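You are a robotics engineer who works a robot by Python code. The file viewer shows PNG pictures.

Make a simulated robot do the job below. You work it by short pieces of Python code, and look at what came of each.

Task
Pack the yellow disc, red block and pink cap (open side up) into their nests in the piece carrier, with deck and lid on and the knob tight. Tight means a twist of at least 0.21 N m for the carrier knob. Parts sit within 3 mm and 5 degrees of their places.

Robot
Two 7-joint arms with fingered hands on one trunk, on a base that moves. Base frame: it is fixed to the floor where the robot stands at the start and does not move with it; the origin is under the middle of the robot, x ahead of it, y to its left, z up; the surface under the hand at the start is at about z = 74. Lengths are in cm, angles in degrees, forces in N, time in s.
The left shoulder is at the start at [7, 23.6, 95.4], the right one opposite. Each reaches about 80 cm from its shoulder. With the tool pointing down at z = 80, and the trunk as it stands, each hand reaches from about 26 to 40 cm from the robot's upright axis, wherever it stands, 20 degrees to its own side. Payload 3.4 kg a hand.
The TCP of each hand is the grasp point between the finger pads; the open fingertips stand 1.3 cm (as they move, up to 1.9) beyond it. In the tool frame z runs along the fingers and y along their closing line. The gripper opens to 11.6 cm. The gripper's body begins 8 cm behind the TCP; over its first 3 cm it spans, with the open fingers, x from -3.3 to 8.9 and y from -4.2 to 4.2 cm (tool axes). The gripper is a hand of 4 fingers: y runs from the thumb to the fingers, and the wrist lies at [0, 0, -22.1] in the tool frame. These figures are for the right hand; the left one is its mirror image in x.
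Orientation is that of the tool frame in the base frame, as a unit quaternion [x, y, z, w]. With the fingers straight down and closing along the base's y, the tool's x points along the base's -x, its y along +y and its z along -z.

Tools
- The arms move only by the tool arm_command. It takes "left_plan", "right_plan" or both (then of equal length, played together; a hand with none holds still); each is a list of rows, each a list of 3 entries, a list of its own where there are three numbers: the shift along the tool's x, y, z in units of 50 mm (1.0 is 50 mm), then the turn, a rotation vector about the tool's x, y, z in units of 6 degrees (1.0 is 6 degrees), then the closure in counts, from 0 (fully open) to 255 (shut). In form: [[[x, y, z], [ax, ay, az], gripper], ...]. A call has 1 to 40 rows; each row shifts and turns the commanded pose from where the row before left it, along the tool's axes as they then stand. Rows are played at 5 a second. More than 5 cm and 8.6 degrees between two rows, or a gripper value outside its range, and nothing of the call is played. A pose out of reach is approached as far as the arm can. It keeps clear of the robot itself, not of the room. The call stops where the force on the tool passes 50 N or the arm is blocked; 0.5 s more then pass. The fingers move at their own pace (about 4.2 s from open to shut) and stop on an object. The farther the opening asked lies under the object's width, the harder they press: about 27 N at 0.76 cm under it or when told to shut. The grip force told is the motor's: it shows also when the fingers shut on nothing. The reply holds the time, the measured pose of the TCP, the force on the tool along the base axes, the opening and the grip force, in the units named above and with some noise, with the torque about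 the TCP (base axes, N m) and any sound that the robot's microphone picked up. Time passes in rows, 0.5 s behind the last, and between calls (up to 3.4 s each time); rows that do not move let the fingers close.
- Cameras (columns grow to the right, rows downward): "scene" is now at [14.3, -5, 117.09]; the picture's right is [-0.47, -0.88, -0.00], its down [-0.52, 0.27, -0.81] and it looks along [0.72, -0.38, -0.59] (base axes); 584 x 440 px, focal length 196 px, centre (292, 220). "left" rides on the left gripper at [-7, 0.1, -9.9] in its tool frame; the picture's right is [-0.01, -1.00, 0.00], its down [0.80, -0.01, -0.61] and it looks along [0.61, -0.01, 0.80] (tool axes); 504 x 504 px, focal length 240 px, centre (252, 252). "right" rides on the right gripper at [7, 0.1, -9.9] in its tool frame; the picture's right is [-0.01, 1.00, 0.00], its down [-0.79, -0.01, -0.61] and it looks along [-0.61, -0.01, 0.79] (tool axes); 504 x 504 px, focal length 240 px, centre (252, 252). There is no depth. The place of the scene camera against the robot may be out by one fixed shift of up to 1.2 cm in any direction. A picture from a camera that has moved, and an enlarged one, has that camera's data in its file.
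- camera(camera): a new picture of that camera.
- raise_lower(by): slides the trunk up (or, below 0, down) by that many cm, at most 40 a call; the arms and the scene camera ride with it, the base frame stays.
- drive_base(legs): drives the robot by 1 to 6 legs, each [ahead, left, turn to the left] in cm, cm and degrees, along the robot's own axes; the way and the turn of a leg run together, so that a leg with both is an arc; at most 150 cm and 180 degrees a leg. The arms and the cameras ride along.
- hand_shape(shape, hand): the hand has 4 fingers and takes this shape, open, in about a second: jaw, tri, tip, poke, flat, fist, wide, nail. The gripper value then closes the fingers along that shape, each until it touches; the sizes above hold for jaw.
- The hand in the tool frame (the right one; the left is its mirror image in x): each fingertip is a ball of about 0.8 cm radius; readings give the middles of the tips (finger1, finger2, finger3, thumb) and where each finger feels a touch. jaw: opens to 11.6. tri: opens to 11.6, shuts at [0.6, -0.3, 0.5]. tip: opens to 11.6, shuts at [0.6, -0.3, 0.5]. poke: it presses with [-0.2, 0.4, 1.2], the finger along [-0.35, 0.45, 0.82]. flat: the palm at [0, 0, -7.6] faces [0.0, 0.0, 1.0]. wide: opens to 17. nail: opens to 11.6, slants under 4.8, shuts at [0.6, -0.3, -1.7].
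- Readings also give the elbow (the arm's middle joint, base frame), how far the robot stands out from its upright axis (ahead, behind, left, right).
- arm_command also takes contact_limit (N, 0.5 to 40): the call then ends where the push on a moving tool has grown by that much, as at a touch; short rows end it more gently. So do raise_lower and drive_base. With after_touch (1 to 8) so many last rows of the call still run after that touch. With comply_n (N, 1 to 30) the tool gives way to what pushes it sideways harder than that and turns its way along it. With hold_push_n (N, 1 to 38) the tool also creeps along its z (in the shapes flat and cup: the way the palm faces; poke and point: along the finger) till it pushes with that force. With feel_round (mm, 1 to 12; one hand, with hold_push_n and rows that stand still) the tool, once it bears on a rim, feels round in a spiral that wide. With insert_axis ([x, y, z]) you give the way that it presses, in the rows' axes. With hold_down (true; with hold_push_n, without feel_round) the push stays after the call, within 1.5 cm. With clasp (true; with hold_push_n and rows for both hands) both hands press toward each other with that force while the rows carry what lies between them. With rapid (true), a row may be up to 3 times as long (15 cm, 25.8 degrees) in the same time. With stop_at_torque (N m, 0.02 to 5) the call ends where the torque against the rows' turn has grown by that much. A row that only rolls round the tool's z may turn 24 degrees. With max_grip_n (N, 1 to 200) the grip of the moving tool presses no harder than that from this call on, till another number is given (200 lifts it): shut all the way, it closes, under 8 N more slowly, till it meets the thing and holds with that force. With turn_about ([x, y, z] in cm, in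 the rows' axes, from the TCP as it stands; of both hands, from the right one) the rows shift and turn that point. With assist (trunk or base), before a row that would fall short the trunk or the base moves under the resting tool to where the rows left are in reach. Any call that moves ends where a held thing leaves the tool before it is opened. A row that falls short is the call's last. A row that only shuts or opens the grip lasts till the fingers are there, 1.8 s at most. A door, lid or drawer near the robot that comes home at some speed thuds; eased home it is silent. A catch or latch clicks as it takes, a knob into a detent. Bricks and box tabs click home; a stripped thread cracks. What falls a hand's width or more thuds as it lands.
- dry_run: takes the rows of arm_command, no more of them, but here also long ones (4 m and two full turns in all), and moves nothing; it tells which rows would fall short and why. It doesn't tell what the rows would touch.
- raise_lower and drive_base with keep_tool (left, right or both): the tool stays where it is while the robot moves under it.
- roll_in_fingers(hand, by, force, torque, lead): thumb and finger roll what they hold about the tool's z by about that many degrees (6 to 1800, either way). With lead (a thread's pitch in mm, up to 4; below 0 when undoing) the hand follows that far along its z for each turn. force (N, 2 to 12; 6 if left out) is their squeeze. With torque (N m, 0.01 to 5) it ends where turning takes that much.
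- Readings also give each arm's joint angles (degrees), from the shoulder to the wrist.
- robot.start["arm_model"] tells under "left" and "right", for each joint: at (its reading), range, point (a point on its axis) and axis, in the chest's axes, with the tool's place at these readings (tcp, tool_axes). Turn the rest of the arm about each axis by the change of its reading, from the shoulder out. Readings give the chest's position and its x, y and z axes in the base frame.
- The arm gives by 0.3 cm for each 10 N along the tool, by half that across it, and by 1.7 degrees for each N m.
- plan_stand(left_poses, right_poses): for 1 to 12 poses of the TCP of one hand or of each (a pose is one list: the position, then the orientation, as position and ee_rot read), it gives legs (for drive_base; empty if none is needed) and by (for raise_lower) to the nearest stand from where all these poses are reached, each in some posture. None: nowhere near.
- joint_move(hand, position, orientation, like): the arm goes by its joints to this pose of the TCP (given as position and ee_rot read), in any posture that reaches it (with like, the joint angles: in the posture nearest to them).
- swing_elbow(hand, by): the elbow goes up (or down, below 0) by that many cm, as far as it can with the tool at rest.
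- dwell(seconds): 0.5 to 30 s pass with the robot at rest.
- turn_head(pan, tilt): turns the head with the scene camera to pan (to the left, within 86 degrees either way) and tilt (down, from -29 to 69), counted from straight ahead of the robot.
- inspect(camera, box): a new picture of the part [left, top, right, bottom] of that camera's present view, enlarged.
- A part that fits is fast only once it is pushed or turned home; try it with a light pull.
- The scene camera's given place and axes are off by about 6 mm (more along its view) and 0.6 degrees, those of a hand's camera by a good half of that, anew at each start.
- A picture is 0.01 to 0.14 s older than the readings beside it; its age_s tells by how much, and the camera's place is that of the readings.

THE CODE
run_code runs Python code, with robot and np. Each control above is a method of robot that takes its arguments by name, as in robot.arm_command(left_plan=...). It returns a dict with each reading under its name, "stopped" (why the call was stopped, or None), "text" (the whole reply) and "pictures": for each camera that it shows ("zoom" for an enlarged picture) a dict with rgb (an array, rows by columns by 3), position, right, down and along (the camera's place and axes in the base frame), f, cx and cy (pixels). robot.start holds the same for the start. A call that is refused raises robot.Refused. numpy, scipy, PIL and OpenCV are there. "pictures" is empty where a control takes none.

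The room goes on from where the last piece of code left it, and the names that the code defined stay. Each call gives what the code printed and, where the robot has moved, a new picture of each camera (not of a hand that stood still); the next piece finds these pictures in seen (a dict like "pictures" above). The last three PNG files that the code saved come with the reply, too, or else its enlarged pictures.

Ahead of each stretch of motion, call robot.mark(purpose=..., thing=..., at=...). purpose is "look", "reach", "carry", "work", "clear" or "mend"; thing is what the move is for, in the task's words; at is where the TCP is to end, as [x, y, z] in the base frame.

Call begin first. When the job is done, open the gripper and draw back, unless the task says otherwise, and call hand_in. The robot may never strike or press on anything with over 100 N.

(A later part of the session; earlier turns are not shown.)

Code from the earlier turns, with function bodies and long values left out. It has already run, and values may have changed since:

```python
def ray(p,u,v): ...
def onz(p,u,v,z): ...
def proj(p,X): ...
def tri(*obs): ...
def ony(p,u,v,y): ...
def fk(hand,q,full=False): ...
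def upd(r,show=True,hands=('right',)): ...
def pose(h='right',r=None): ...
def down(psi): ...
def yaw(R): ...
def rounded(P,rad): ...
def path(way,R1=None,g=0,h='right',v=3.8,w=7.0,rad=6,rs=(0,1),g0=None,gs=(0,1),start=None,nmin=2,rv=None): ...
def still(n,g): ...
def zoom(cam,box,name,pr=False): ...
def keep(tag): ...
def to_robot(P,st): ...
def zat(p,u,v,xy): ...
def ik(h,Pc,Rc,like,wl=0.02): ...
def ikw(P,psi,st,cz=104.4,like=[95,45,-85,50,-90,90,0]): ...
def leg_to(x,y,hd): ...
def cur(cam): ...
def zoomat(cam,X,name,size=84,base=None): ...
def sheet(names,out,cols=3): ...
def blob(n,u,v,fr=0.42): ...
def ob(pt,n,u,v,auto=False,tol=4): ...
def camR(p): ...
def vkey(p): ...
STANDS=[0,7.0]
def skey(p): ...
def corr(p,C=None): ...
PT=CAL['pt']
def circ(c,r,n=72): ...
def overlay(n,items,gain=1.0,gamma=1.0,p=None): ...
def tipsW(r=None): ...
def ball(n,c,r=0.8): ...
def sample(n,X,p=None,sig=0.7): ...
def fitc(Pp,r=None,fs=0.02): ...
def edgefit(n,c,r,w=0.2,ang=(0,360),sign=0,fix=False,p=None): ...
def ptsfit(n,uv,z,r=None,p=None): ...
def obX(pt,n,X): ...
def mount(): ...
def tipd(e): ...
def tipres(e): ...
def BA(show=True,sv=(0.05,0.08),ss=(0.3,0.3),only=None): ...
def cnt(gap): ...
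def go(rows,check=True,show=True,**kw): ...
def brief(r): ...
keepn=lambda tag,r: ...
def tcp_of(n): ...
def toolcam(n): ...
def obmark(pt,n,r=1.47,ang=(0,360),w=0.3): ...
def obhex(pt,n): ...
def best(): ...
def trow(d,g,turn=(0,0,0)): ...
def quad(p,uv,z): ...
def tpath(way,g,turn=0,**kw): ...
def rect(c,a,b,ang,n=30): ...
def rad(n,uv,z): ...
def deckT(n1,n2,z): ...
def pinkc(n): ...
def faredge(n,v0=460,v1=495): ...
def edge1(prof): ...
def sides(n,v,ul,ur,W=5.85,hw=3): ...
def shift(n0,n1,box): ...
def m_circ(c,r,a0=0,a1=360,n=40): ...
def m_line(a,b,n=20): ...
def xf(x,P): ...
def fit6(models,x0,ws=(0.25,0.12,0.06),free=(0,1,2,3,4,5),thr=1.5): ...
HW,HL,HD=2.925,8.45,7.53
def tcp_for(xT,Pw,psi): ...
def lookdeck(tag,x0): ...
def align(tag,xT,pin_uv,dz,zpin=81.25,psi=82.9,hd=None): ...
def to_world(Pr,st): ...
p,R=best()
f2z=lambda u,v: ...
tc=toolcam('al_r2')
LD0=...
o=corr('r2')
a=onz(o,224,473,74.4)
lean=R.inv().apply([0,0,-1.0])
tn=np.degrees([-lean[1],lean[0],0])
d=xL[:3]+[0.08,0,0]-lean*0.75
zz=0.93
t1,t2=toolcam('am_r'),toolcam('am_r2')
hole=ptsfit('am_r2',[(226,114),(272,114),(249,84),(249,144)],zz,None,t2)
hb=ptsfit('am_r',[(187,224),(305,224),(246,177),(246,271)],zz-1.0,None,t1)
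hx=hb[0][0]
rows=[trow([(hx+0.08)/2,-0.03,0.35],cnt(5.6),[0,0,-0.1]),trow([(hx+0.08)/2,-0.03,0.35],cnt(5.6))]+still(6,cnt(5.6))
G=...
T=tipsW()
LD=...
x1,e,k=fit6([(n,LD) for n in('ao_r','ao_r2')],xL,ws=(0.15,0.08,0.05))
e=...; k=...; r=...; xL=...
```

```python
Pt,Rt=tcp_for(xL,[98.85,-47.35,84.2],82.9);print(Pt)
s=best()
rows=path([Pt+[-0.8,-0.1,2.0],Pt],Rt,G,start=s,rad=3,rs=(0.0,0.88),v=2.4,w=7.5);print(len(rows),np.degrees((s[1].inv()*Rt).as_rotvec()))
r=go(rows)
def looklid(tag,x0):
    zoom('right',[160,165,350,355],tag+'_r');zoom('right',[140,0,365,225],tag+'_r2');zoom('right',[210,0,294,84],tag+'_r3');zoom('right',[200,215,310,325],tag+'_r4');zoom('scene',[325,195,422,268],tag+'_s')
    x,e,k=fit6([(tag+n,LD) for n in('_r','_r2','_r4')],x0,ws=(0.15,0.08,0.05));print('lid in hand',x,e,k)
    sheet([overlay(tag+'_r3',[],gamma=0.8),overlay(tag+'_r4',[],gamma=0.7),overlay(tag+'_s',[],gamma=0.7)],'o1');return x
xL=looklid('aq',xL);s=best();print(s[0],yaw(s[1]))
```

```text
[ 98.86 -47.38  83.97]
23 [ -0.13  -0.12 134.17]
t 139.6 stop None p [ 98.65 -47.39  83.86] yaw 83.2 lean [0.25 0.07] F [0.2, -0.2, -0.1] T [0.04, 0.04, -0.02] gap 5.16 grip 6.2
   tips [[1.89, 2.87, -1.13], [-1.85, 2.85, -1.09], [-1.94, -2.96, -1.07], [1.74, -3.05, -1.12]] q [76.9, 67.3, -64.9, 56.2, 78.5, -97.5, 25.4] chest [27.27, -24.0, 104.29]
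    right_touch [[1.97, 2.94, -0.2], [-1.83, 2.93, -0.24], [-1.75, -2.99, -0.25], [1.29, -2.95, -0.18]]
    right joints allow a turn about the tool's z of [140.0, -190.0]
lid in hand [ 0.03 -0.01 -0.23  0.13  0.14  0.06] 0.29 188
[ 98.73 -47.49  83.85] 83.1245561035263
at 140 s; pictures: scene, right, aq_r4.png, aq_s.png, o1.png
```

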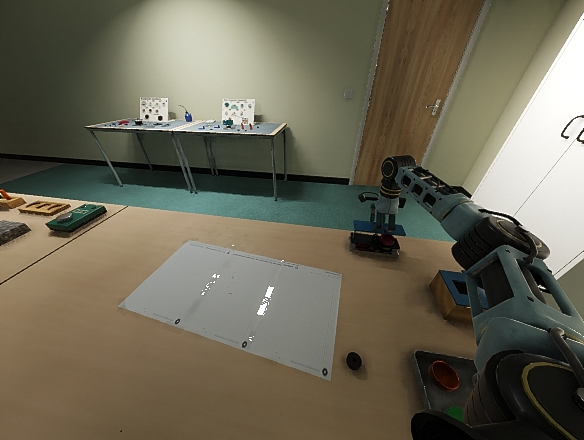

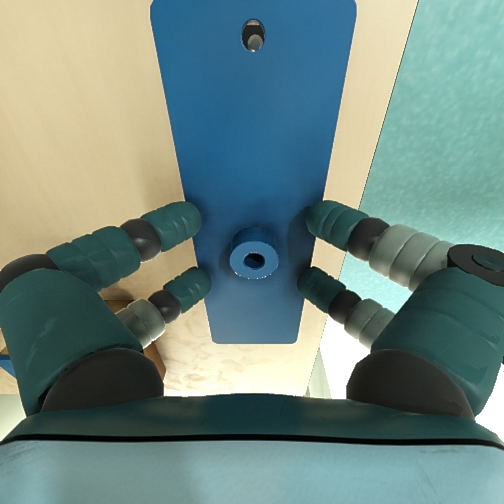

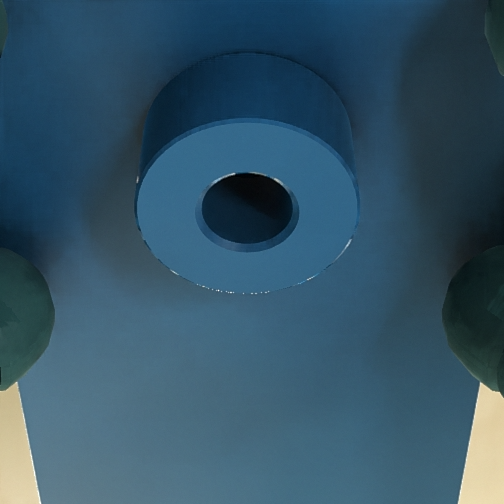

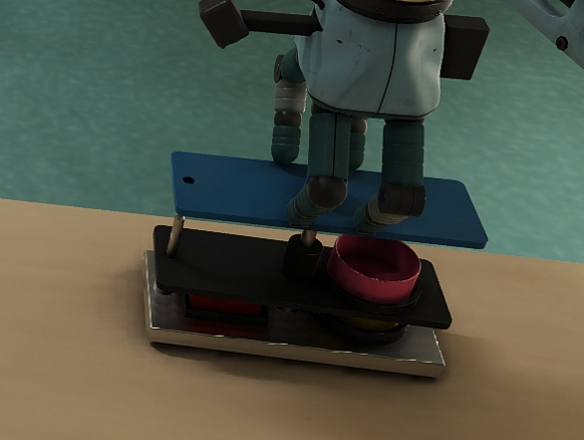

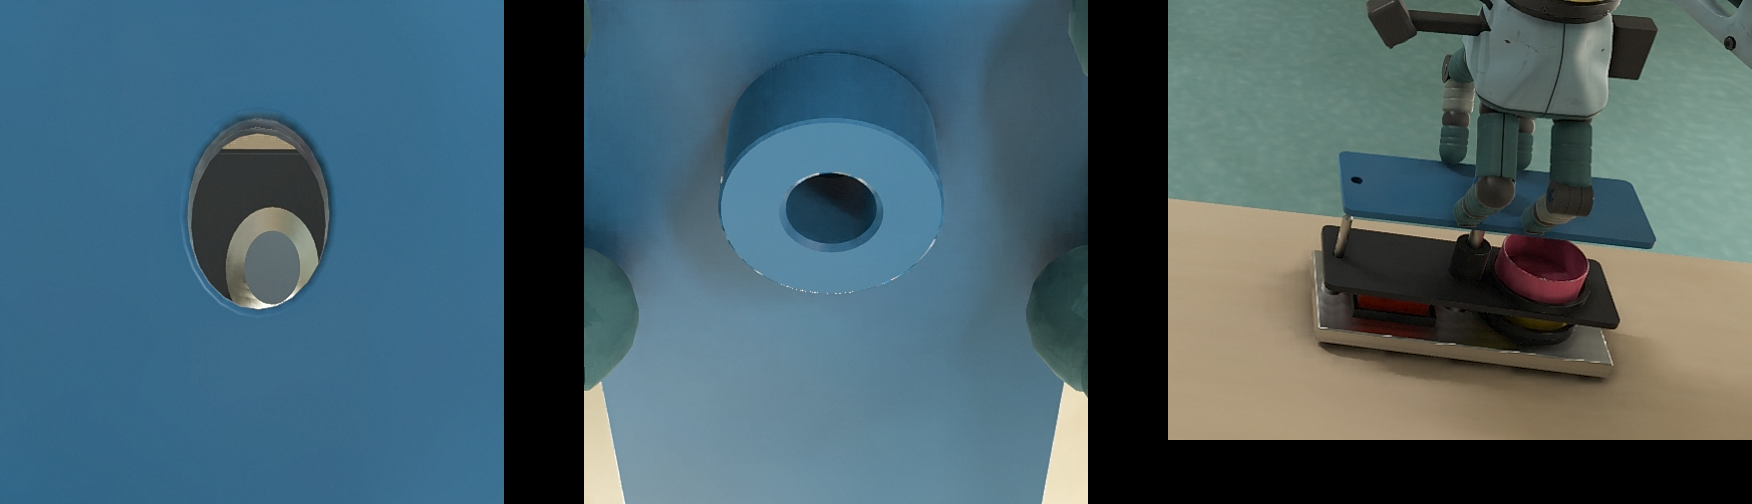

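```python
s,Pt,Rt=align('aq',xL,(272,267),0.1,psi=82.95,hd=7.6)
p,R=s;d0=R.inv().apply(Pt-p);tn=np.degrees((R.inv()*Rt).as_rotvec());dv=Rt.inv().apply([0,0,-1.0]);print(d0,tn)
rows=[trow(d0,G,tn)]+[trow(dv*0.15,G)]*5+[trow(dv*0.28,G)]*4
r=go(rows,contact_limit=4)
xL=looklid('ar',xL)
```

```text
hole (array([ 7.61, -0.  , -0.05]), 0.327, 0.007) [ 7.63 -0.01 -0.05]
pin [ 99.73 -39.92  81.25] hole [ 99.63 -39.93  83.91] origin [ 98.72 -47.45  84.08] part yaw 83.07 lean [0.22 0.24]
move [ 0.08  0.01 -0.1 ] turn [ 0.19 -0.26  0.11]
[0.02 0.08 0.1 ] [ 0.19 -0.26  0.11]
t 142.5 stop stopped in row 10 (right hand): the force on the tool changed by as much as was asked; the commanded pose now lies on the row's line, as far along as the tool got p [ 98.75 -47.48  82.2 ] yaw 83.1 lean [-0.28 -0.55] F [0.3, 0.7, 0.5] T [-0.01, 0.02, 0.01] gap 5.16 grip 6.3
   tips [[1.89, 2.87, -1.13], [-1.85, 2.85, -1.09], [-1.94, -2.96, -1.07], [1.74, -3.05, -1.12]] q [75.0, 66.4, -65.0, 55.0, 78.3, -95.9, 25.1] chest [27.26, -24.0, 104.28]
    right_touch [[1.88, 2.84, -0.28], [-1.95, 2.94, -0.25], [-1.87, -2.99, -0.2], [1.37, -3.02, -0.2]]
    right joints allow a turn about the tool's z of [140.0, -190.0]
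    stopped in row 10 (right hand) the force on the tool changed by as much as was asked; the commanded pose now lies on the row's line, as far along as the tool got
lid in hand [ 0.03 -0.01 -0.25 -0.17 -0.03  0.07] 0.29 194
at 143 s; pictures: scene, right, ar_r4.png, ar_s.png, o1.png
```

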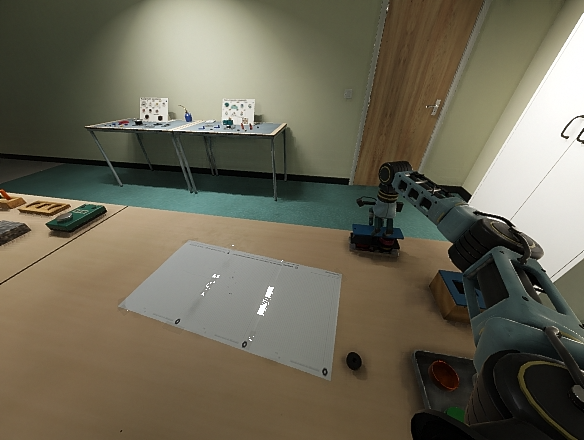

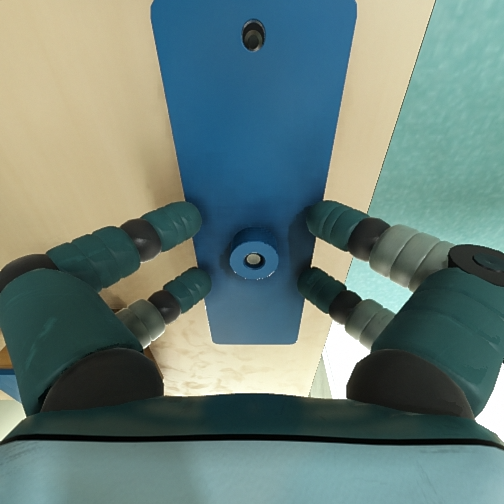

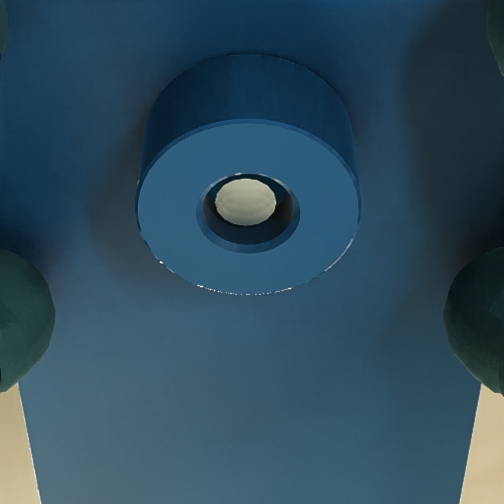

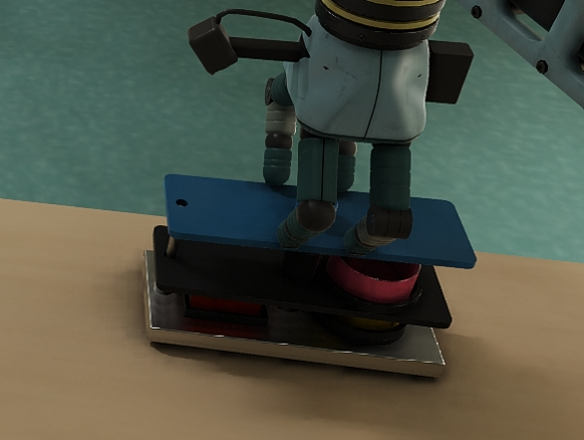

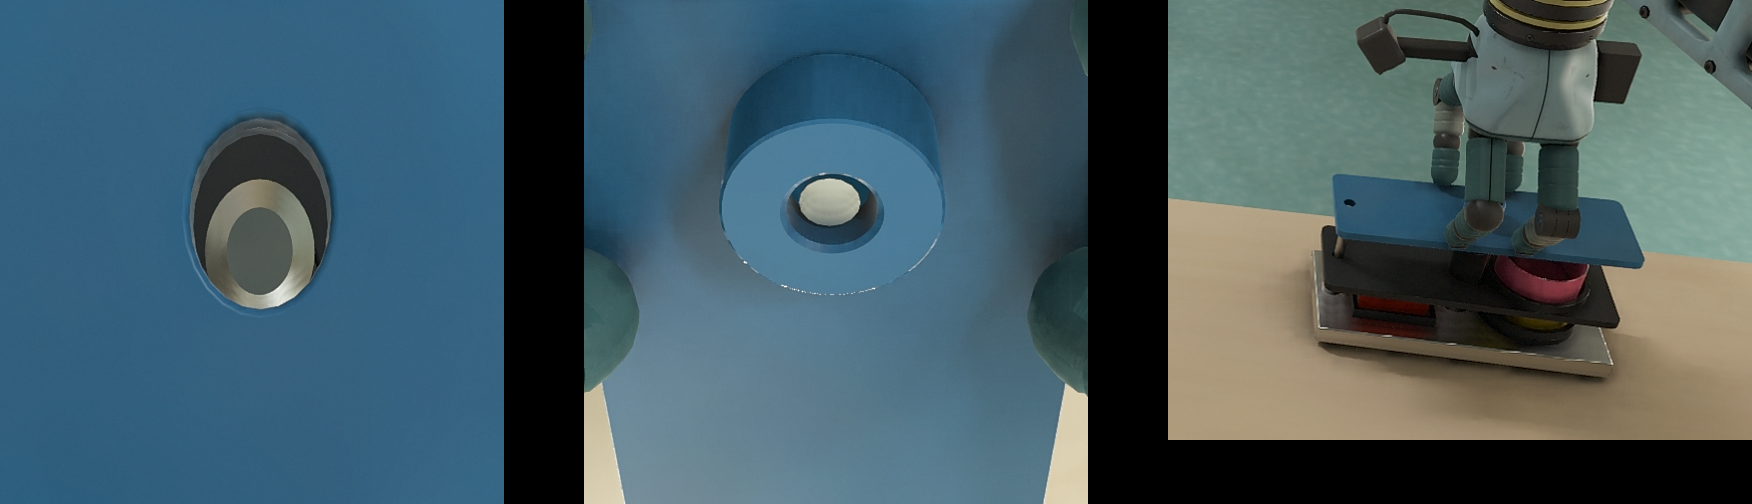

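```python
s,Pt,Rt=align('ar',xL,(259.5,251),0.1,psi=82.95,hd=7.6)
p,R=s;d0=R.inv().apply(Pt-p);tn=np.degrees((R.inv()*Rt).as_rotvec())*0.7;tn[2]=0;dv=Rt.inv().apply([0,0,-1.0]);d0[:2]*=0.7;print(d0,tn)
rows=[trow(d0,G,tn)]+[trow(dv*0.2,G)]*9+[trow(dv*0.15,G)]*4
r=go(rows,contact_limit=6)
xL=looklid('as',xL)
```

```text
hole (array([ 7.61,  0.  , -0.04]), 0.328, 0.004) [ 7.63  0.   -0.04]
pin [ 99.69 -39.93  81.25] hole [ 99.7  -39.89  82.19] origin [ 98.79 -47.41  82.46] part yaw 83.07 lean [-0.06 -0.55]
move [-0.03 -0.04 -0.1 ] turn [0.01 0.55 0.12]
[-0.03 -0.02  0.1 ] [0.01 0.39 0.  ]
t 143.8 stop stopped in row 4 (right hand): the force on the tool changed by as much as was asked; the commanded pose now lies on the row's line, as far along as the tool got p [ 98.72 -47.46  82.18] yaw 83.2 lean [-0.25 -0.07] F [0.0, -1.0, 0.3] T [-0.03, 0.02, 0.02] gap 5.16 grip 5.7
   tips [[1.89, 2.87, -1.13], [-1.85, 2.85, -1.09], [-1.94, -2.96, -1.07], [1.74, -3.05, -1.12]] q [74.9, 66.4, -64.7, 54.8, 78.6, -95.9, 24.9] chest [27.25, -24.01, 104.28]
    right_touch [[1.77, 2.97, -0.22], [-1.89, 2.85, -0.23], [-1.91, -3.0, -0.19], [1.39, -3.03, -0.22]]
    right joints allow a turn about the tool's z of [140.0, -190.0]
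    stopped in row 4 (right hand) the force on the tool changed by as much as was asked; the commanded pose now lies on the row's line, as far along as the tool got
lid in hand [ 0.03  0.   -0.27 -0.17 -0.13  0.03] 0.35 193
at 144 s; pictures: scene, as_r4.png, as_s.png, o1.png
```

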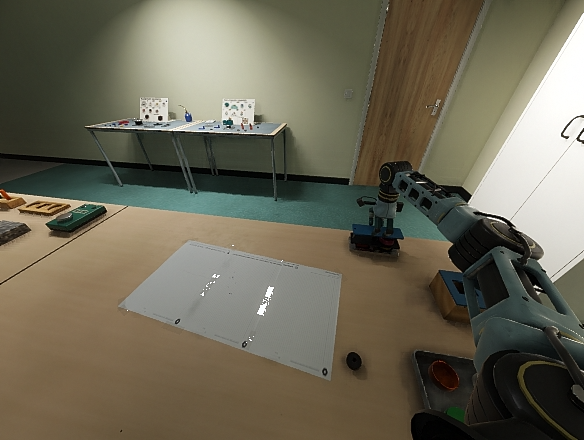

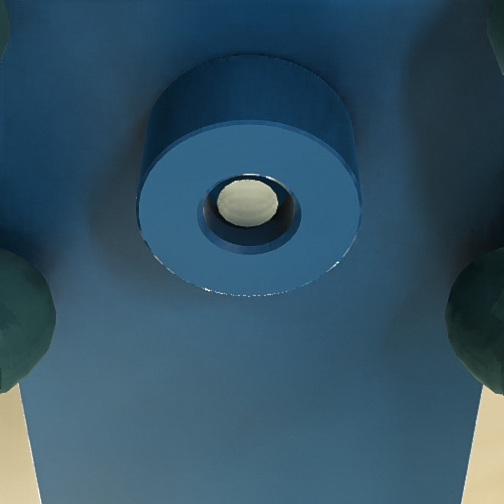

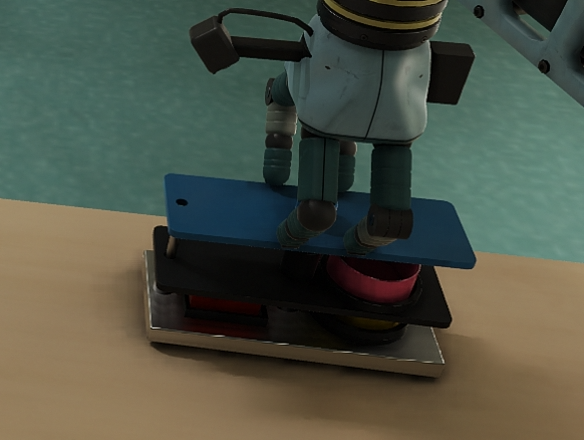

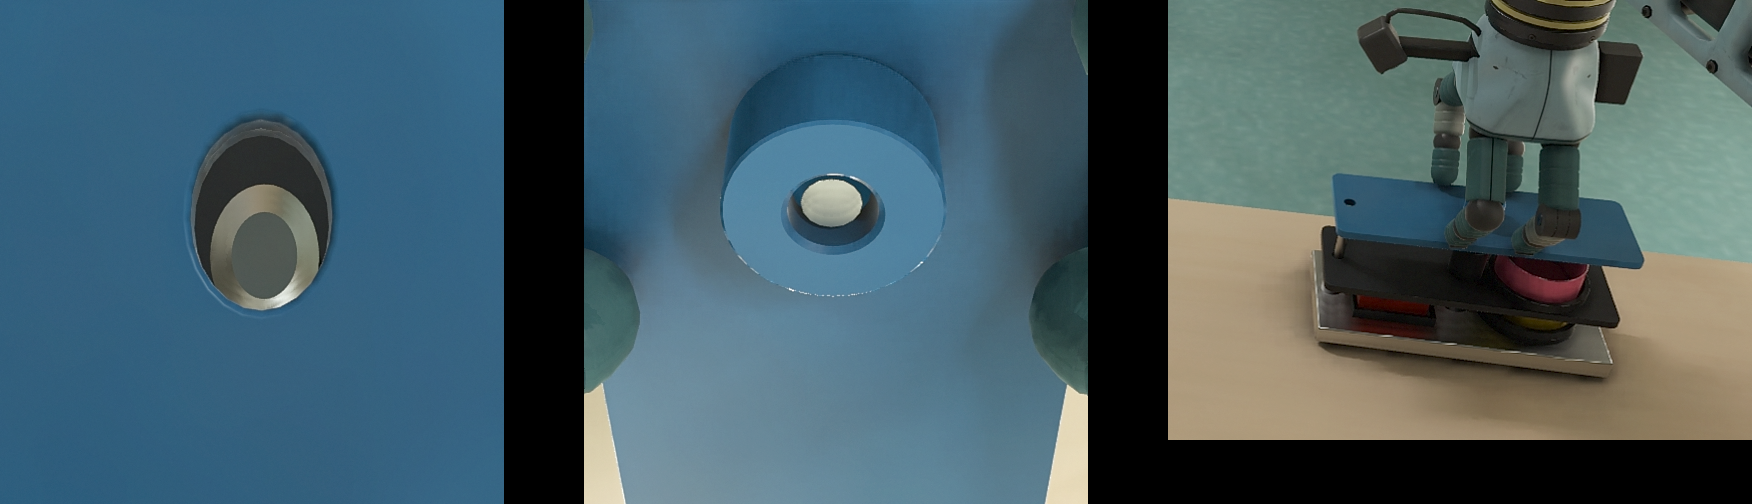

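```python
robot.mark(purpose='work',thing='lid',at=[98.75,-47.5,80.4])
r=go([trow([-0.05,0,0],G),trow([-0.05,0,0],G)]+still(5,G),hold_push_n=3)
xL=looklid('at',xL)
```

```text
t 145.4 stop None p [ 98.71 -47.46  82.18] yaw 83.2 lean [-0.25 -0.07] F [0.3, -0.6, 2.1] T [-0.01, 0.01, -0.01] gap 5.15 grip 6.0
   tips [[1.89, 2.87, -1.13], [-1.85, 2.85, -1.09], [-1.94, -2.96, -1.07], [1.74, -3.05, -1.12]] q [74.8, 66.4, -64.7, 54.8, 78.6, -95.9, 24.9] chest [27.23, -23.99, 104.29]
    right_mean force [0.5, -0.58, 2.14]
    right_touch [[1.76, 2.94, -0.15], [-1.89, 2.85, -0.33], [-1.93, -3.01, -0.12], [1.37, -3.01, -0.21]]
    right joints allow a turn about the tool's z of [140.0, -190.0]
lid in hand [ 0.03  0.01 -0.27 -0.06 -0.12  0.04] 0.3 188
at 145 s; pictures: scene, at_r4.png, at_s.png, o1.png
```

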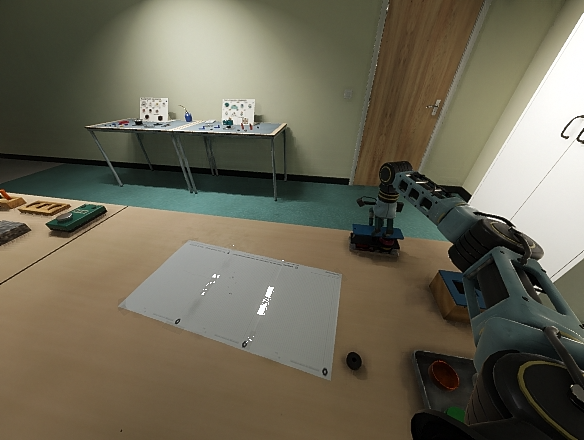

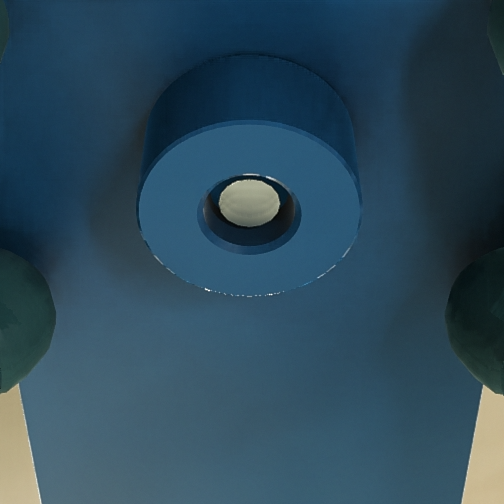

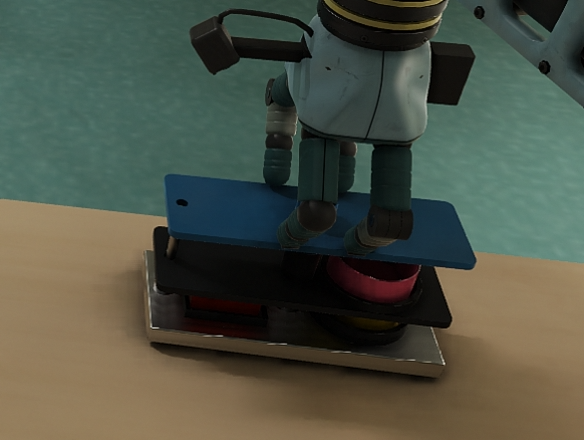

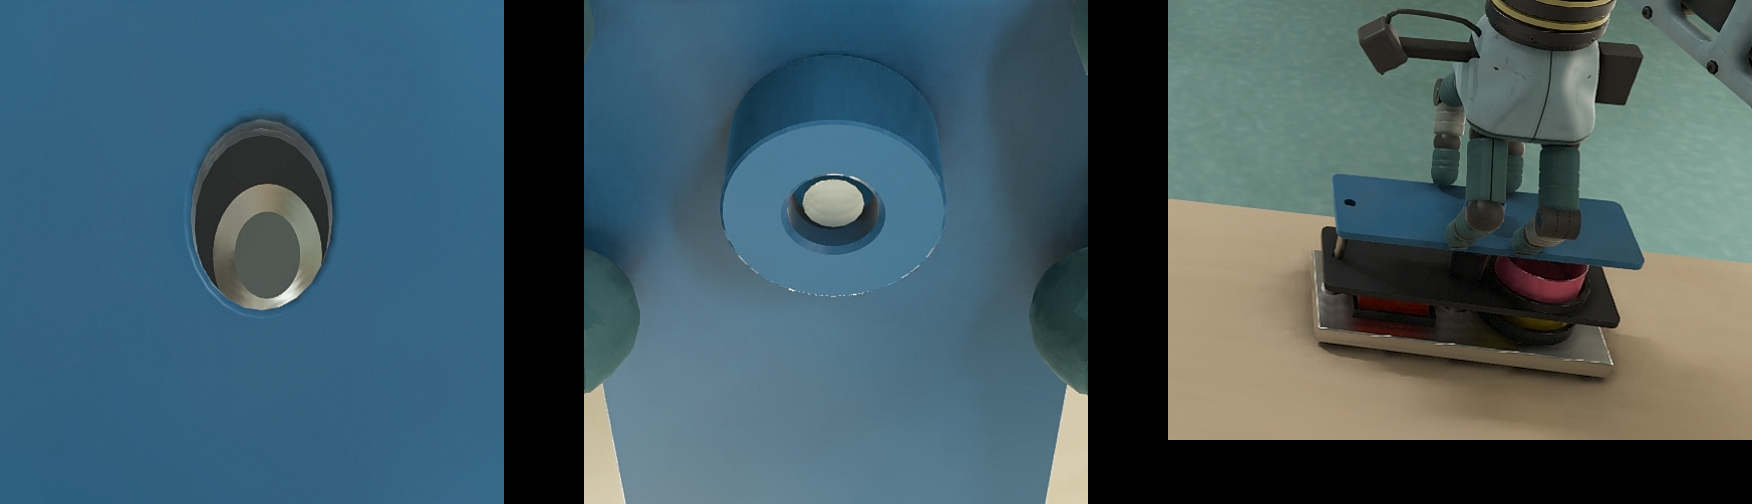

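```python
r=go([trow([-0.07,0.03,0],G),trow([-0.06,0.0,0],G)]+still(4,G),hold_push_n=2.5)
xL=looklid('au',xL)
```

```text
t 147.1 stop None p [ 98.84 -47.49  81.84] yaw 83.2 lean [-0.25 -0.07] F [-0.4, -0.4, -0.6] T [0.02, -0.02, -0.02] gap 5.18 grip 5.5
   tips [[1.89, 2.87, -1.13], [-1.85, 2.85, -1.09], [-1.94, -2.96, -1.07], [1.74, -3.05, -1.12]] q [74.3, 66.5, -64.6, 54.6, 78.7, -95.4, 24.7] chest [27.27, -23.99, 104.29]
    right_mean force [-0.26, 0.46, -0.17]
    right_touch [[1.77, 2.86, -0.19], [-1.91, 2.92, -0.19], [-1.85, -2.98, -0.22], [1.39, -3.03, -0.22]]
    right joints allow a turn about the tool's z of [140.0, -190.0]
lid in hand [ 0.04 -0.   -0.27 -0.32 -0.12  0.04] 0.35 194
at 147 s; pictures: scene, right, au_r4.png, au_s.png, o1.png
```

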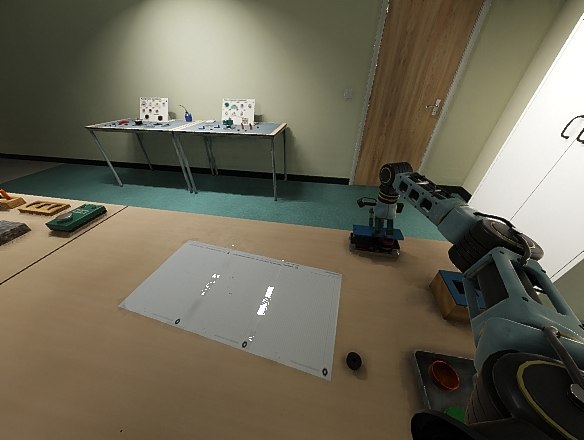

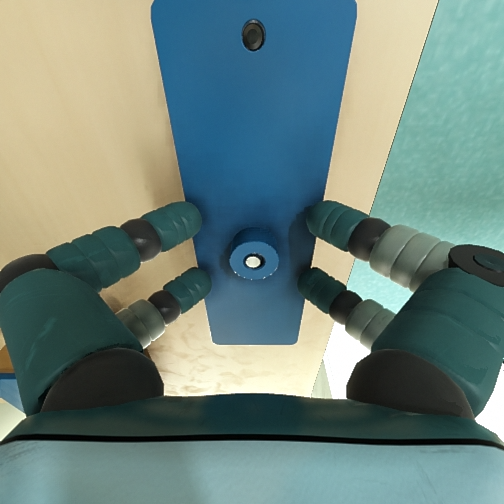

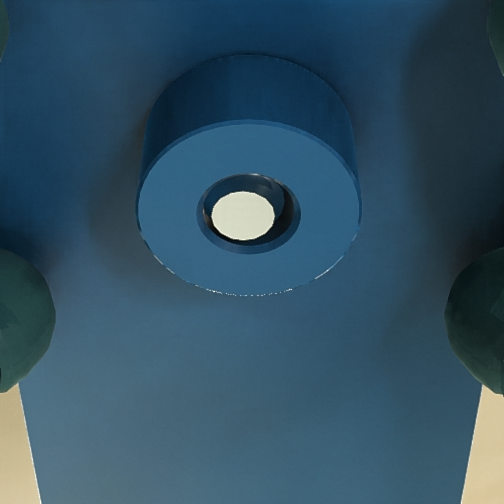

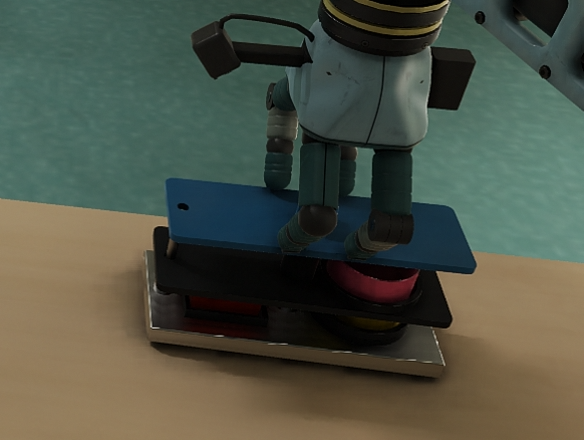

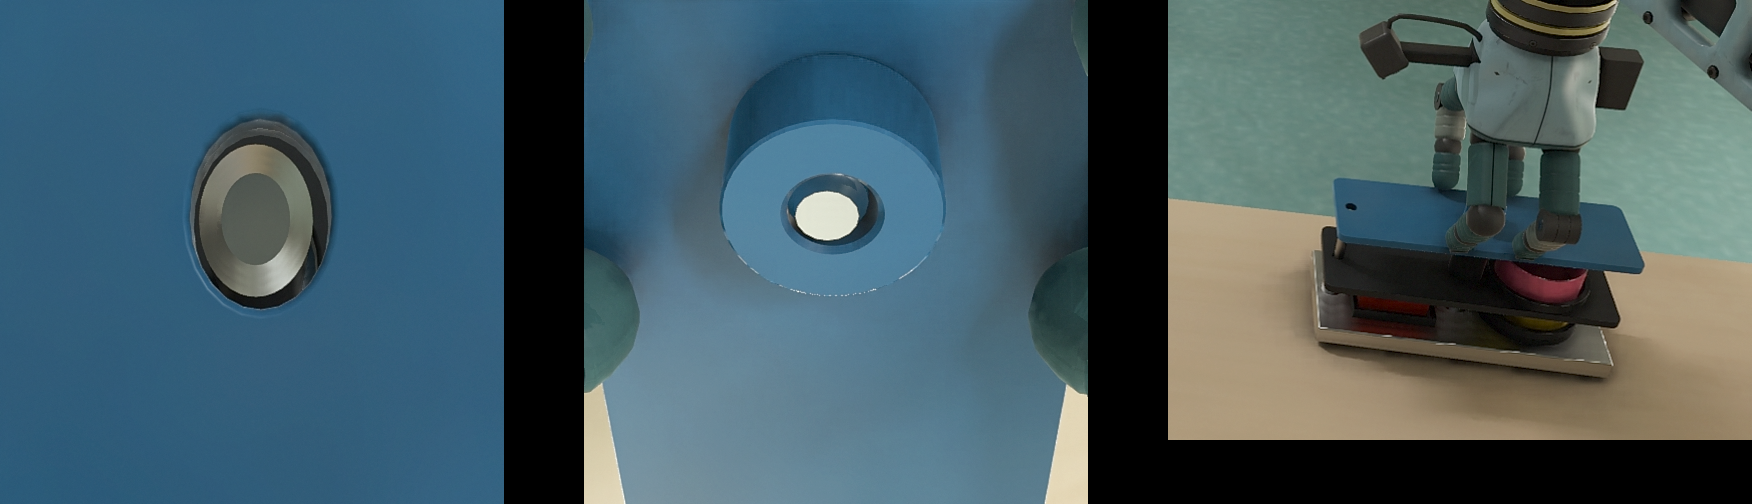

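```python
rows=[trow([0,-0.02,0.2],G)]+[trow([0,0,0.2],G)]*6+[trow([0,0,0.15],G)]*4
r=go(rows,contact_limit=5)
xL=looklid('av',xL);print(best()[0])
```

```text
t 149.6 stop stopped in row 10 (right hand): the force on the tool changed by as much as was asked; the commanded pose now lies on the row's line, as far along as the tool got p [ 98.87 -47.49  80.58] yaw 83.2 lean [-0.25 -0.07] F [1.0, -0.1, -0.1] T [0.02, 0.0, 0.02] gap 5.18 grip 6.3
   tips [[1.89, 2.87, -1.13], [-1.85, 2.85, -1.09], [-1.94, -2.96, -1.07], [1.74, -3.05, -1.12]] q [72.5, 66.5, -64.5, 54.7, 79.0, -93.7, 24.8] chest [27.26, -24.0, 104.28]
    right_touch [[1.85, 2.79, -0.18], [-1.9, 2.82, -0.27], [-1.78, -3.02, -0.17], [1.36, -2.98, -0.26]]
    right joints allow a turn about the tool's z of [140.0, -190.0]
    stopped in row 10 (right hand) the force on the tool changed by as much as was asked; the commanded pose now lies on the row's line, as far along as the tool got
lid in hand [ 0.03 -0.01 -0.27 -0.03  0.05  0.04] 0.32 189
[ 98.84 -47.46  80.56]
at 150 s; pictures: scene, right, av_r4.png, av_s.png, o1.png
```

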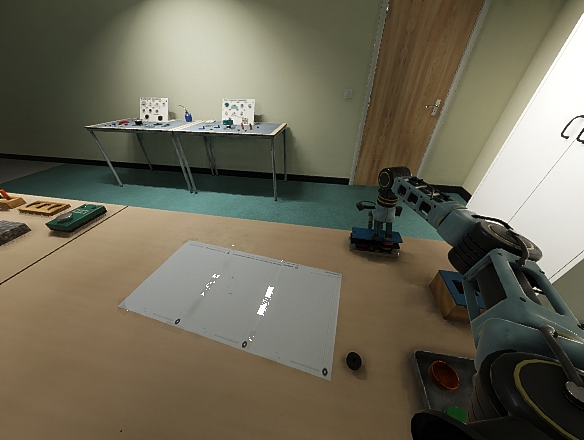

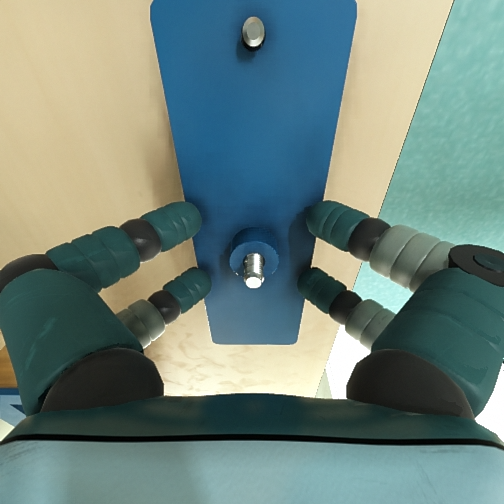

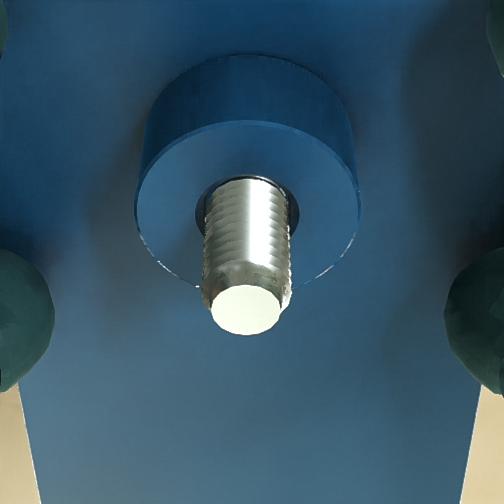

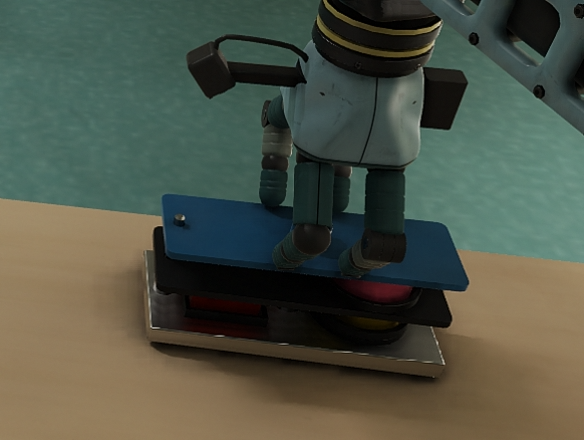

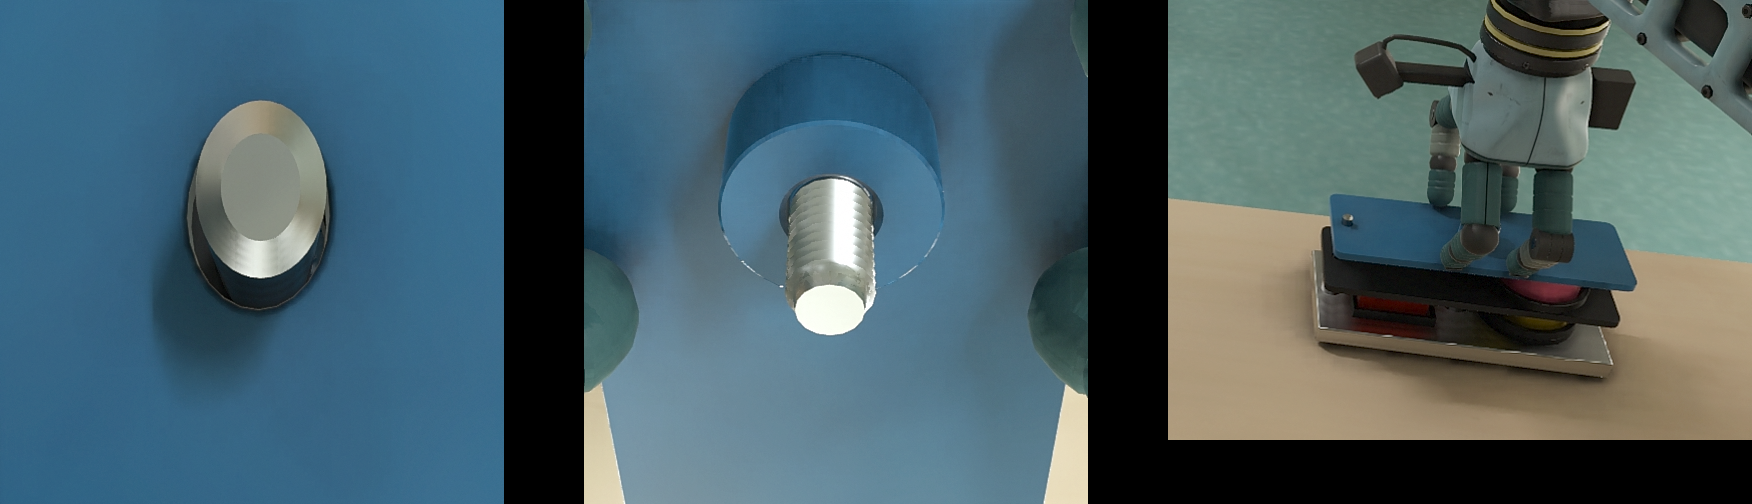

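```python
kn=PT['knob'];print(kn,ptsfit('r5',[(125,305),(395,260),(280,181),(240,381),(175,213),(350,340)],kn[2]),ptsfit('al_s2',[(219,240),(341,190),(298,142),(262,286),(244,171),(322,255)],kn[2]),ptsfit('r5',[(218,289),(301,276),(265,251),(254,314)],kn[2]))
robot.mark(purpose='clear',thing='lid',at=[98.8,-47.5,87])
r=upd(robot.hand_shape(shape='jaw',hand='right'),False);brief(r)
zoom('right',[160,165,350,355],'aw_r');zoom('right',[140,0,365,225],'aw_r2');zoom('right',[200,215,310,325],'aw_r4')
st=np.array([27.05,-24.2,31.8]);st2=np.array([27.05,-24.2,3.0])
Pm=to_world(to_robot([kn[0],kn[1],82.5],st2),st);print(Pm)
robot.mark(purpose='reach',thing='knob',at=[kn[0],kn[1],75.6])
s=best()
rows=path([[s[0][0],s[0][1],87.3],Pm+[3,-2,2],Pm],down(-115+28.8),cnt(4.2),g0=0,gs=(0.12,0.8),start=s,rad=3,rs=(0.1,1),w=8,rv=np.radians([0,0,-((-115+28.8)%360-yaw(s[1]))]))
print(len(rows),ikw([kn[0],kn[1],76],-115,st2,like=[75,45,-85,125,80,-90,-60]))
rows=path([[s[0][0],s[0][1],87.3],Pm+[3,-2,2],Pm],down(-140+28.8),cnt(4.2),g0=0,gs=(0.12,0.8),start=s,rad=3,rs=(0.1,1),w=8);print(len(rows),np.degrees((s[1].inv()*down(-140+28.8)).as_rotvec()))
r=go(rows)
if r['stopped'] is None:
    r=upd(robot.drive_base(legs=[[0,0,-28.8]]),False);brief(r);print(r['robot x, y, heading']);STANDS.append(r['time']-0.1)
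zoom('right',[205,130,305,230],'ax_r');zoomat('scene',[98.8,-47.5,79],'ax_s',50)
sheet([overlay('ax_r',[],gamma=0.5),overlay('ax_s',[],gamma=0.6)],'o1')
```

```text
[ 60.19 -33.33  75.62] (array([ 60.19, -33.35,  75.62]), 1.5765568791802569, 0.004595159124189951) (array([ 60.1 , -33.25,  75.62]), 1.6020471816141428, 0.011385508272090283) (array([ 60.19, -33.32,  75.62]), 0.4955654057327117, 0.00212972723862917)
t 150.5 stop None p [ 98.9  -47.54  80.52] yaw 83.2 lean [-0.25 -0.07] F [0.5, 0.4, -0.8] T [0.01, 0.04, 0.0] gap 11.23 grip 0.0
   tips [[1.95, 6.09, 0.52], [-1.92, 6.29, 0.49], [-1.85, -6.36, 0.53], [1.8, -6.47, 0.54]] q [72.4, 66.4, -64.5, 54.7, 79.1, -93.6, 24.7] chest [27.3, -24.0, 104.28]
[ 60.49 -16.24  82.5 ]
29 (array([ 73.94,  45.36, -87.97, 130.95,  75.46, -90.16, -66.63]), np.float64(1.6936174609150975e-05))
26 [  -0.18   -0.44 -165.67]
t 156.4 stop None p [ 60.44 -16.08  82.44] yaw -111.3 lean [0.44 0.16] F [-0.2, 0.2, -0.2] T [0.03, -0.04, -0.01] gap 4.14 grip 0.1
   tips [[1.87, 2.91, 0.51], [-1.9, 2.81, 0.48], [-1.89, -2.83, 0.45], [1.95, -2.94, 0.48]] q [72.3, 43.1, -72.6, 133.0, 83.3, -102.3, -39.9] chest [27.13, -23.98, 104.25]
    right joints allow a turn about the tool's z of [210.0, -130.0]
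t 158.1 stop None p [ 60.2  -33.22  82.37] yaw -140.1 lean [0.32 0.12] F [0.1, -0.5, -0.7] T [-0.01, 0.0, 0.01] gap 4.14 grip 0.2
   tips [[1.87, 2.91, 0.51], [-1.9, 2.81, 0.48], [-1.89, -2.83, 0.45], [1.95, -2.94, 0.48]] q [72.2, 43.1, -72.7, 133.1, 83.3, -102.3, -39.8] chest [27.19, -24.15, 104.33]
[26.74, -23.74, 2.9]
at 158 s; pictures: scene, right, left, ax_r.png, ax_s.png, o1.png
```

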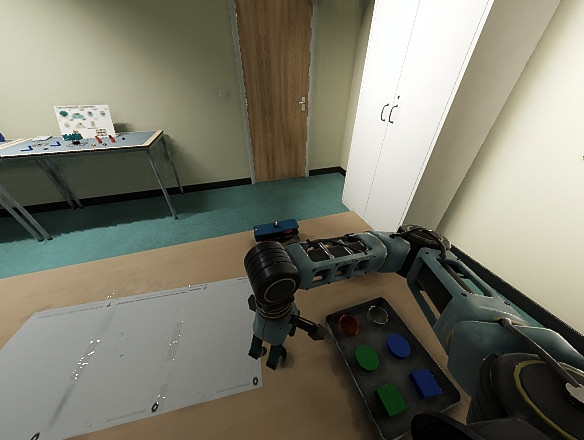

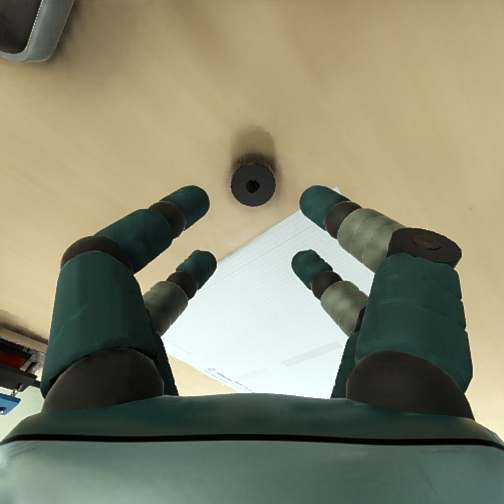

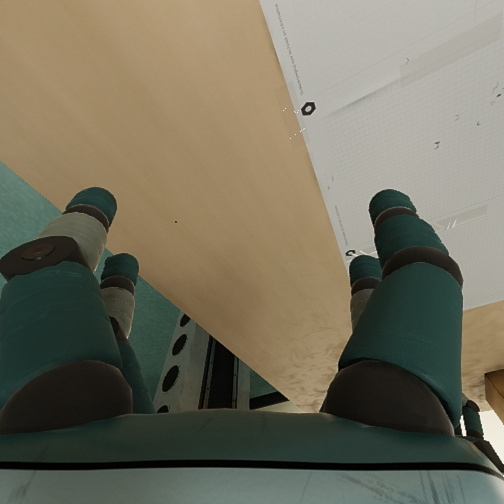

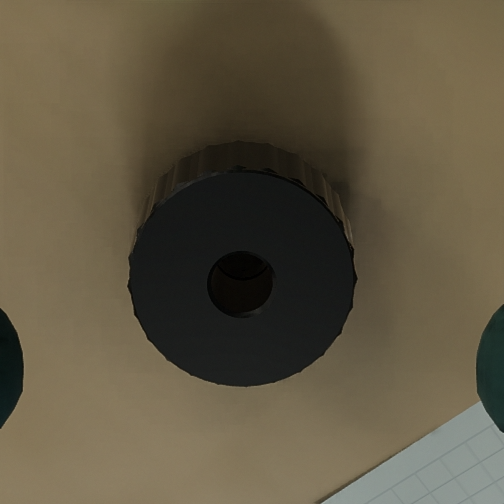

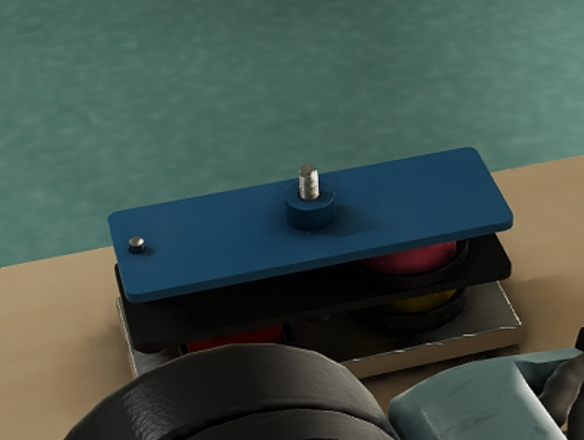

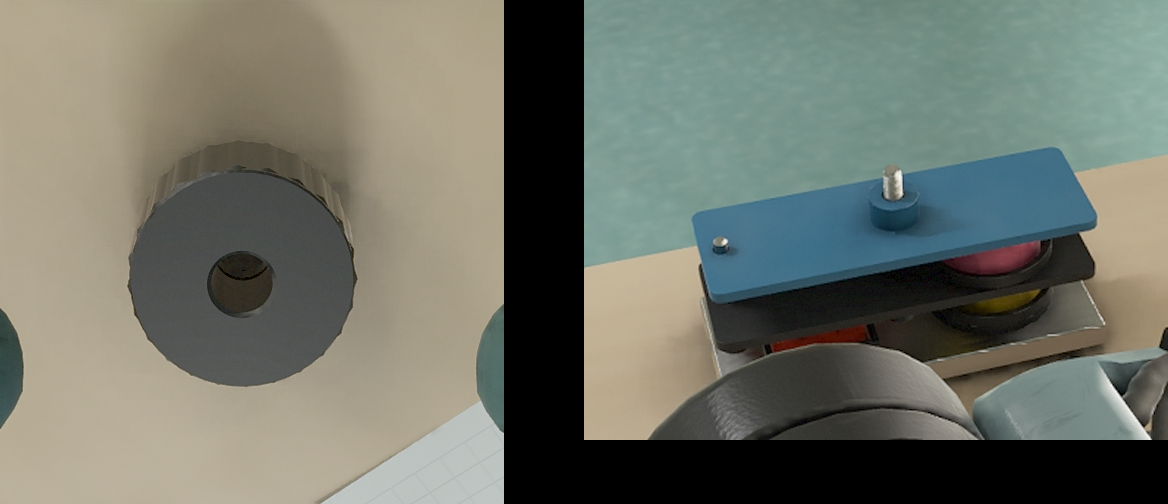

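```python
p,R=best();tc=toolcam('ax_r');zt=p[2]-75.6
c=ptsfit('ax_r',[(129,285),(356,278),(243,386),(163,361),(325,352)],zt,None,tc);b=ptsfit('ax_r',[(207,285),(277,283),(242,250),(242,318)],zt,None,tc);print(p,zt,c,b,'foot',zat(tc,241,141,c[0]+[c[1],0,0]))
lean=R.inv().apply([0,0,-1.0]);tn=np.degrees([-lean[1],lean[0],0])
d=(c[0]+b[0])/2-[0.08,-0.01,0.02];print(d,tn)
r=go(tpath([d-lean*3,d],cnt(2.9),turn=tn,g0=cnt(4.2),gs=(0.2,0.8),rs=(0,0.6),v=1.6))
zoom('right',[200,175,310,285],'ay_r')
KN=np.vstack([m_circ([0,0,0],1.58,70,110,12),m_circ([0,0,0],1.58,120,240,30),m_circ([0,0,0],1.58,250,290,12),m_circ([0,0,0],0.49,-70,70,20)])
xK,e,k=fit6([('ay_r',KN)],[0.08,0,0,0,0,0],ws=(0.3,0.12,0.06),free=(0,1,2),thr=0.5);print(xK,e,k)
sheet([overlay('ay_r',[xf(xK,KN[:,:3]),xf(xK,circ([0,0,1.6],1.58))],gamma=0.5,p=toolcam('ay_r'))],'o1')
```

```text
[ 60.23 -33.24  82.35] 6.745180271115316 (array([ 0.27, -0.09,  6.75]), 1.6025183572717236, 0.002543739388502164) (array([ 0.24, -0.09,  6.75]), 0.49665627585468997, 0.002155350729145772) foot [ 1.87 -0.1   7.93]
[ 0.18 -0.08  6.73] [-0.17  0.35  0.  ]
t 160.9 stop None p [ 60.02 -33.43  75.59] yaw -140.1 lean [ 0.15 -0.07] F [0.0, 0.5, 0.2] T [0.01, 0.0, -0.01] gap 2.79 grip 0.0
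   tips [[1.86, 2.15, 0.46], [-1.94, 2.24, 0.54], [-1.95, -2.12, 0.59], [1.89, -2.2, 0.48]] q [65.1, 44.8, -79.9, 131.6, 71.4, -95.7, -42.7] chest [27.16, -24.1, 104.33]
    right joints allow a turn about the tool's z of [220.0, -130.0]
[-0.13  0.09  0.06  0.    0.    0.  ] 0.28 74
at 161 s; pictures: scene, right, ay_r.png, o1.png
```

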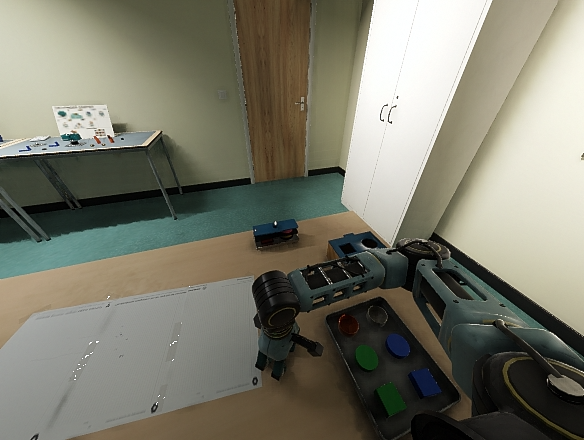

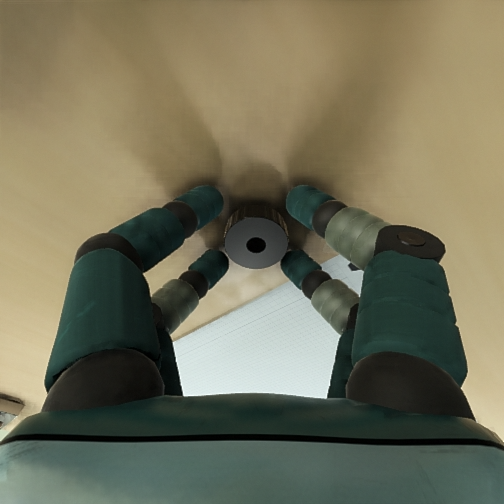

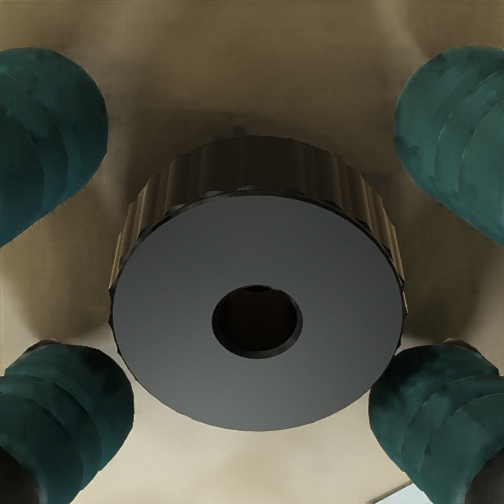

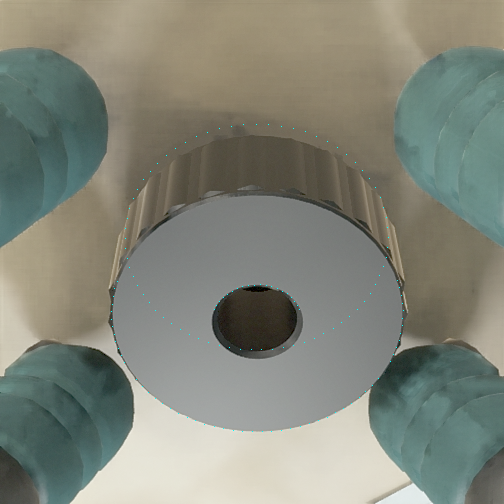

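```python
G=255
r=go([trow([-0.18,0.09,0.05],cnt(2.3))]+still(4,G),max_grip_n=12)
zoom('right',[200,175,310,285],'az_r')
KN=np.vstack([m_circ([0,0,0],1.58,75,105,12),m_circ([0,0,0],1.58,165,195,14),m_circ([0,0,0],1.58,255,285,12),m_circ([0,0,0],0.49,-70,70,20)])
xK,e,k=fit6([('az_r',KN)],[0.08,0,0,0,0,0],ws=(0.25,0.12,0.06),free=(0,1,2),thr=0.5);print(xK,e,k)
sheet([overlay('az_r',[xf(xK,KN[:,:3]),xf(xK,circ([0,0,1.22],1.58))],gamma=0.5,p=toolcam('az_r'))],'o1')
```

```text
t 163.2 stop None p [ 60.07 -33.23  75.63] yaw -140.1 lean [ 0.15 -0.07] F [-0.5, 0.7, 0.4] T [0.0, -0.02, -0.03] gap 0.4 grip 8.5
   tips [[1.84, 1.22, 0.48], [-1.83, 0.79, 0.33], [-1.83, -0.47, 0.3], [2.03, -0.96, 0.33]] q [65.1, 44.2, -80.0, 131.2, 71.3, -95.8, -42.5] chest [27.21, -24.14, 104.2]
    right_mean force [0.16, -0.13, 0.18]
    right_touch [[1.41, 0.91, 0.44], [-1.43, 0.28, 0.31], [-1.49, -0.42, 0.27], [1.73, -0.69, 0.42]]
    right joints allow a turn about the tool's z of [220.0, -130.0]
[ 0.36  0.03 -0.23  0.    0.    0.  ] 0.34 56
at 163 s; pictures: scene, right, az_r.png, o1.png
```

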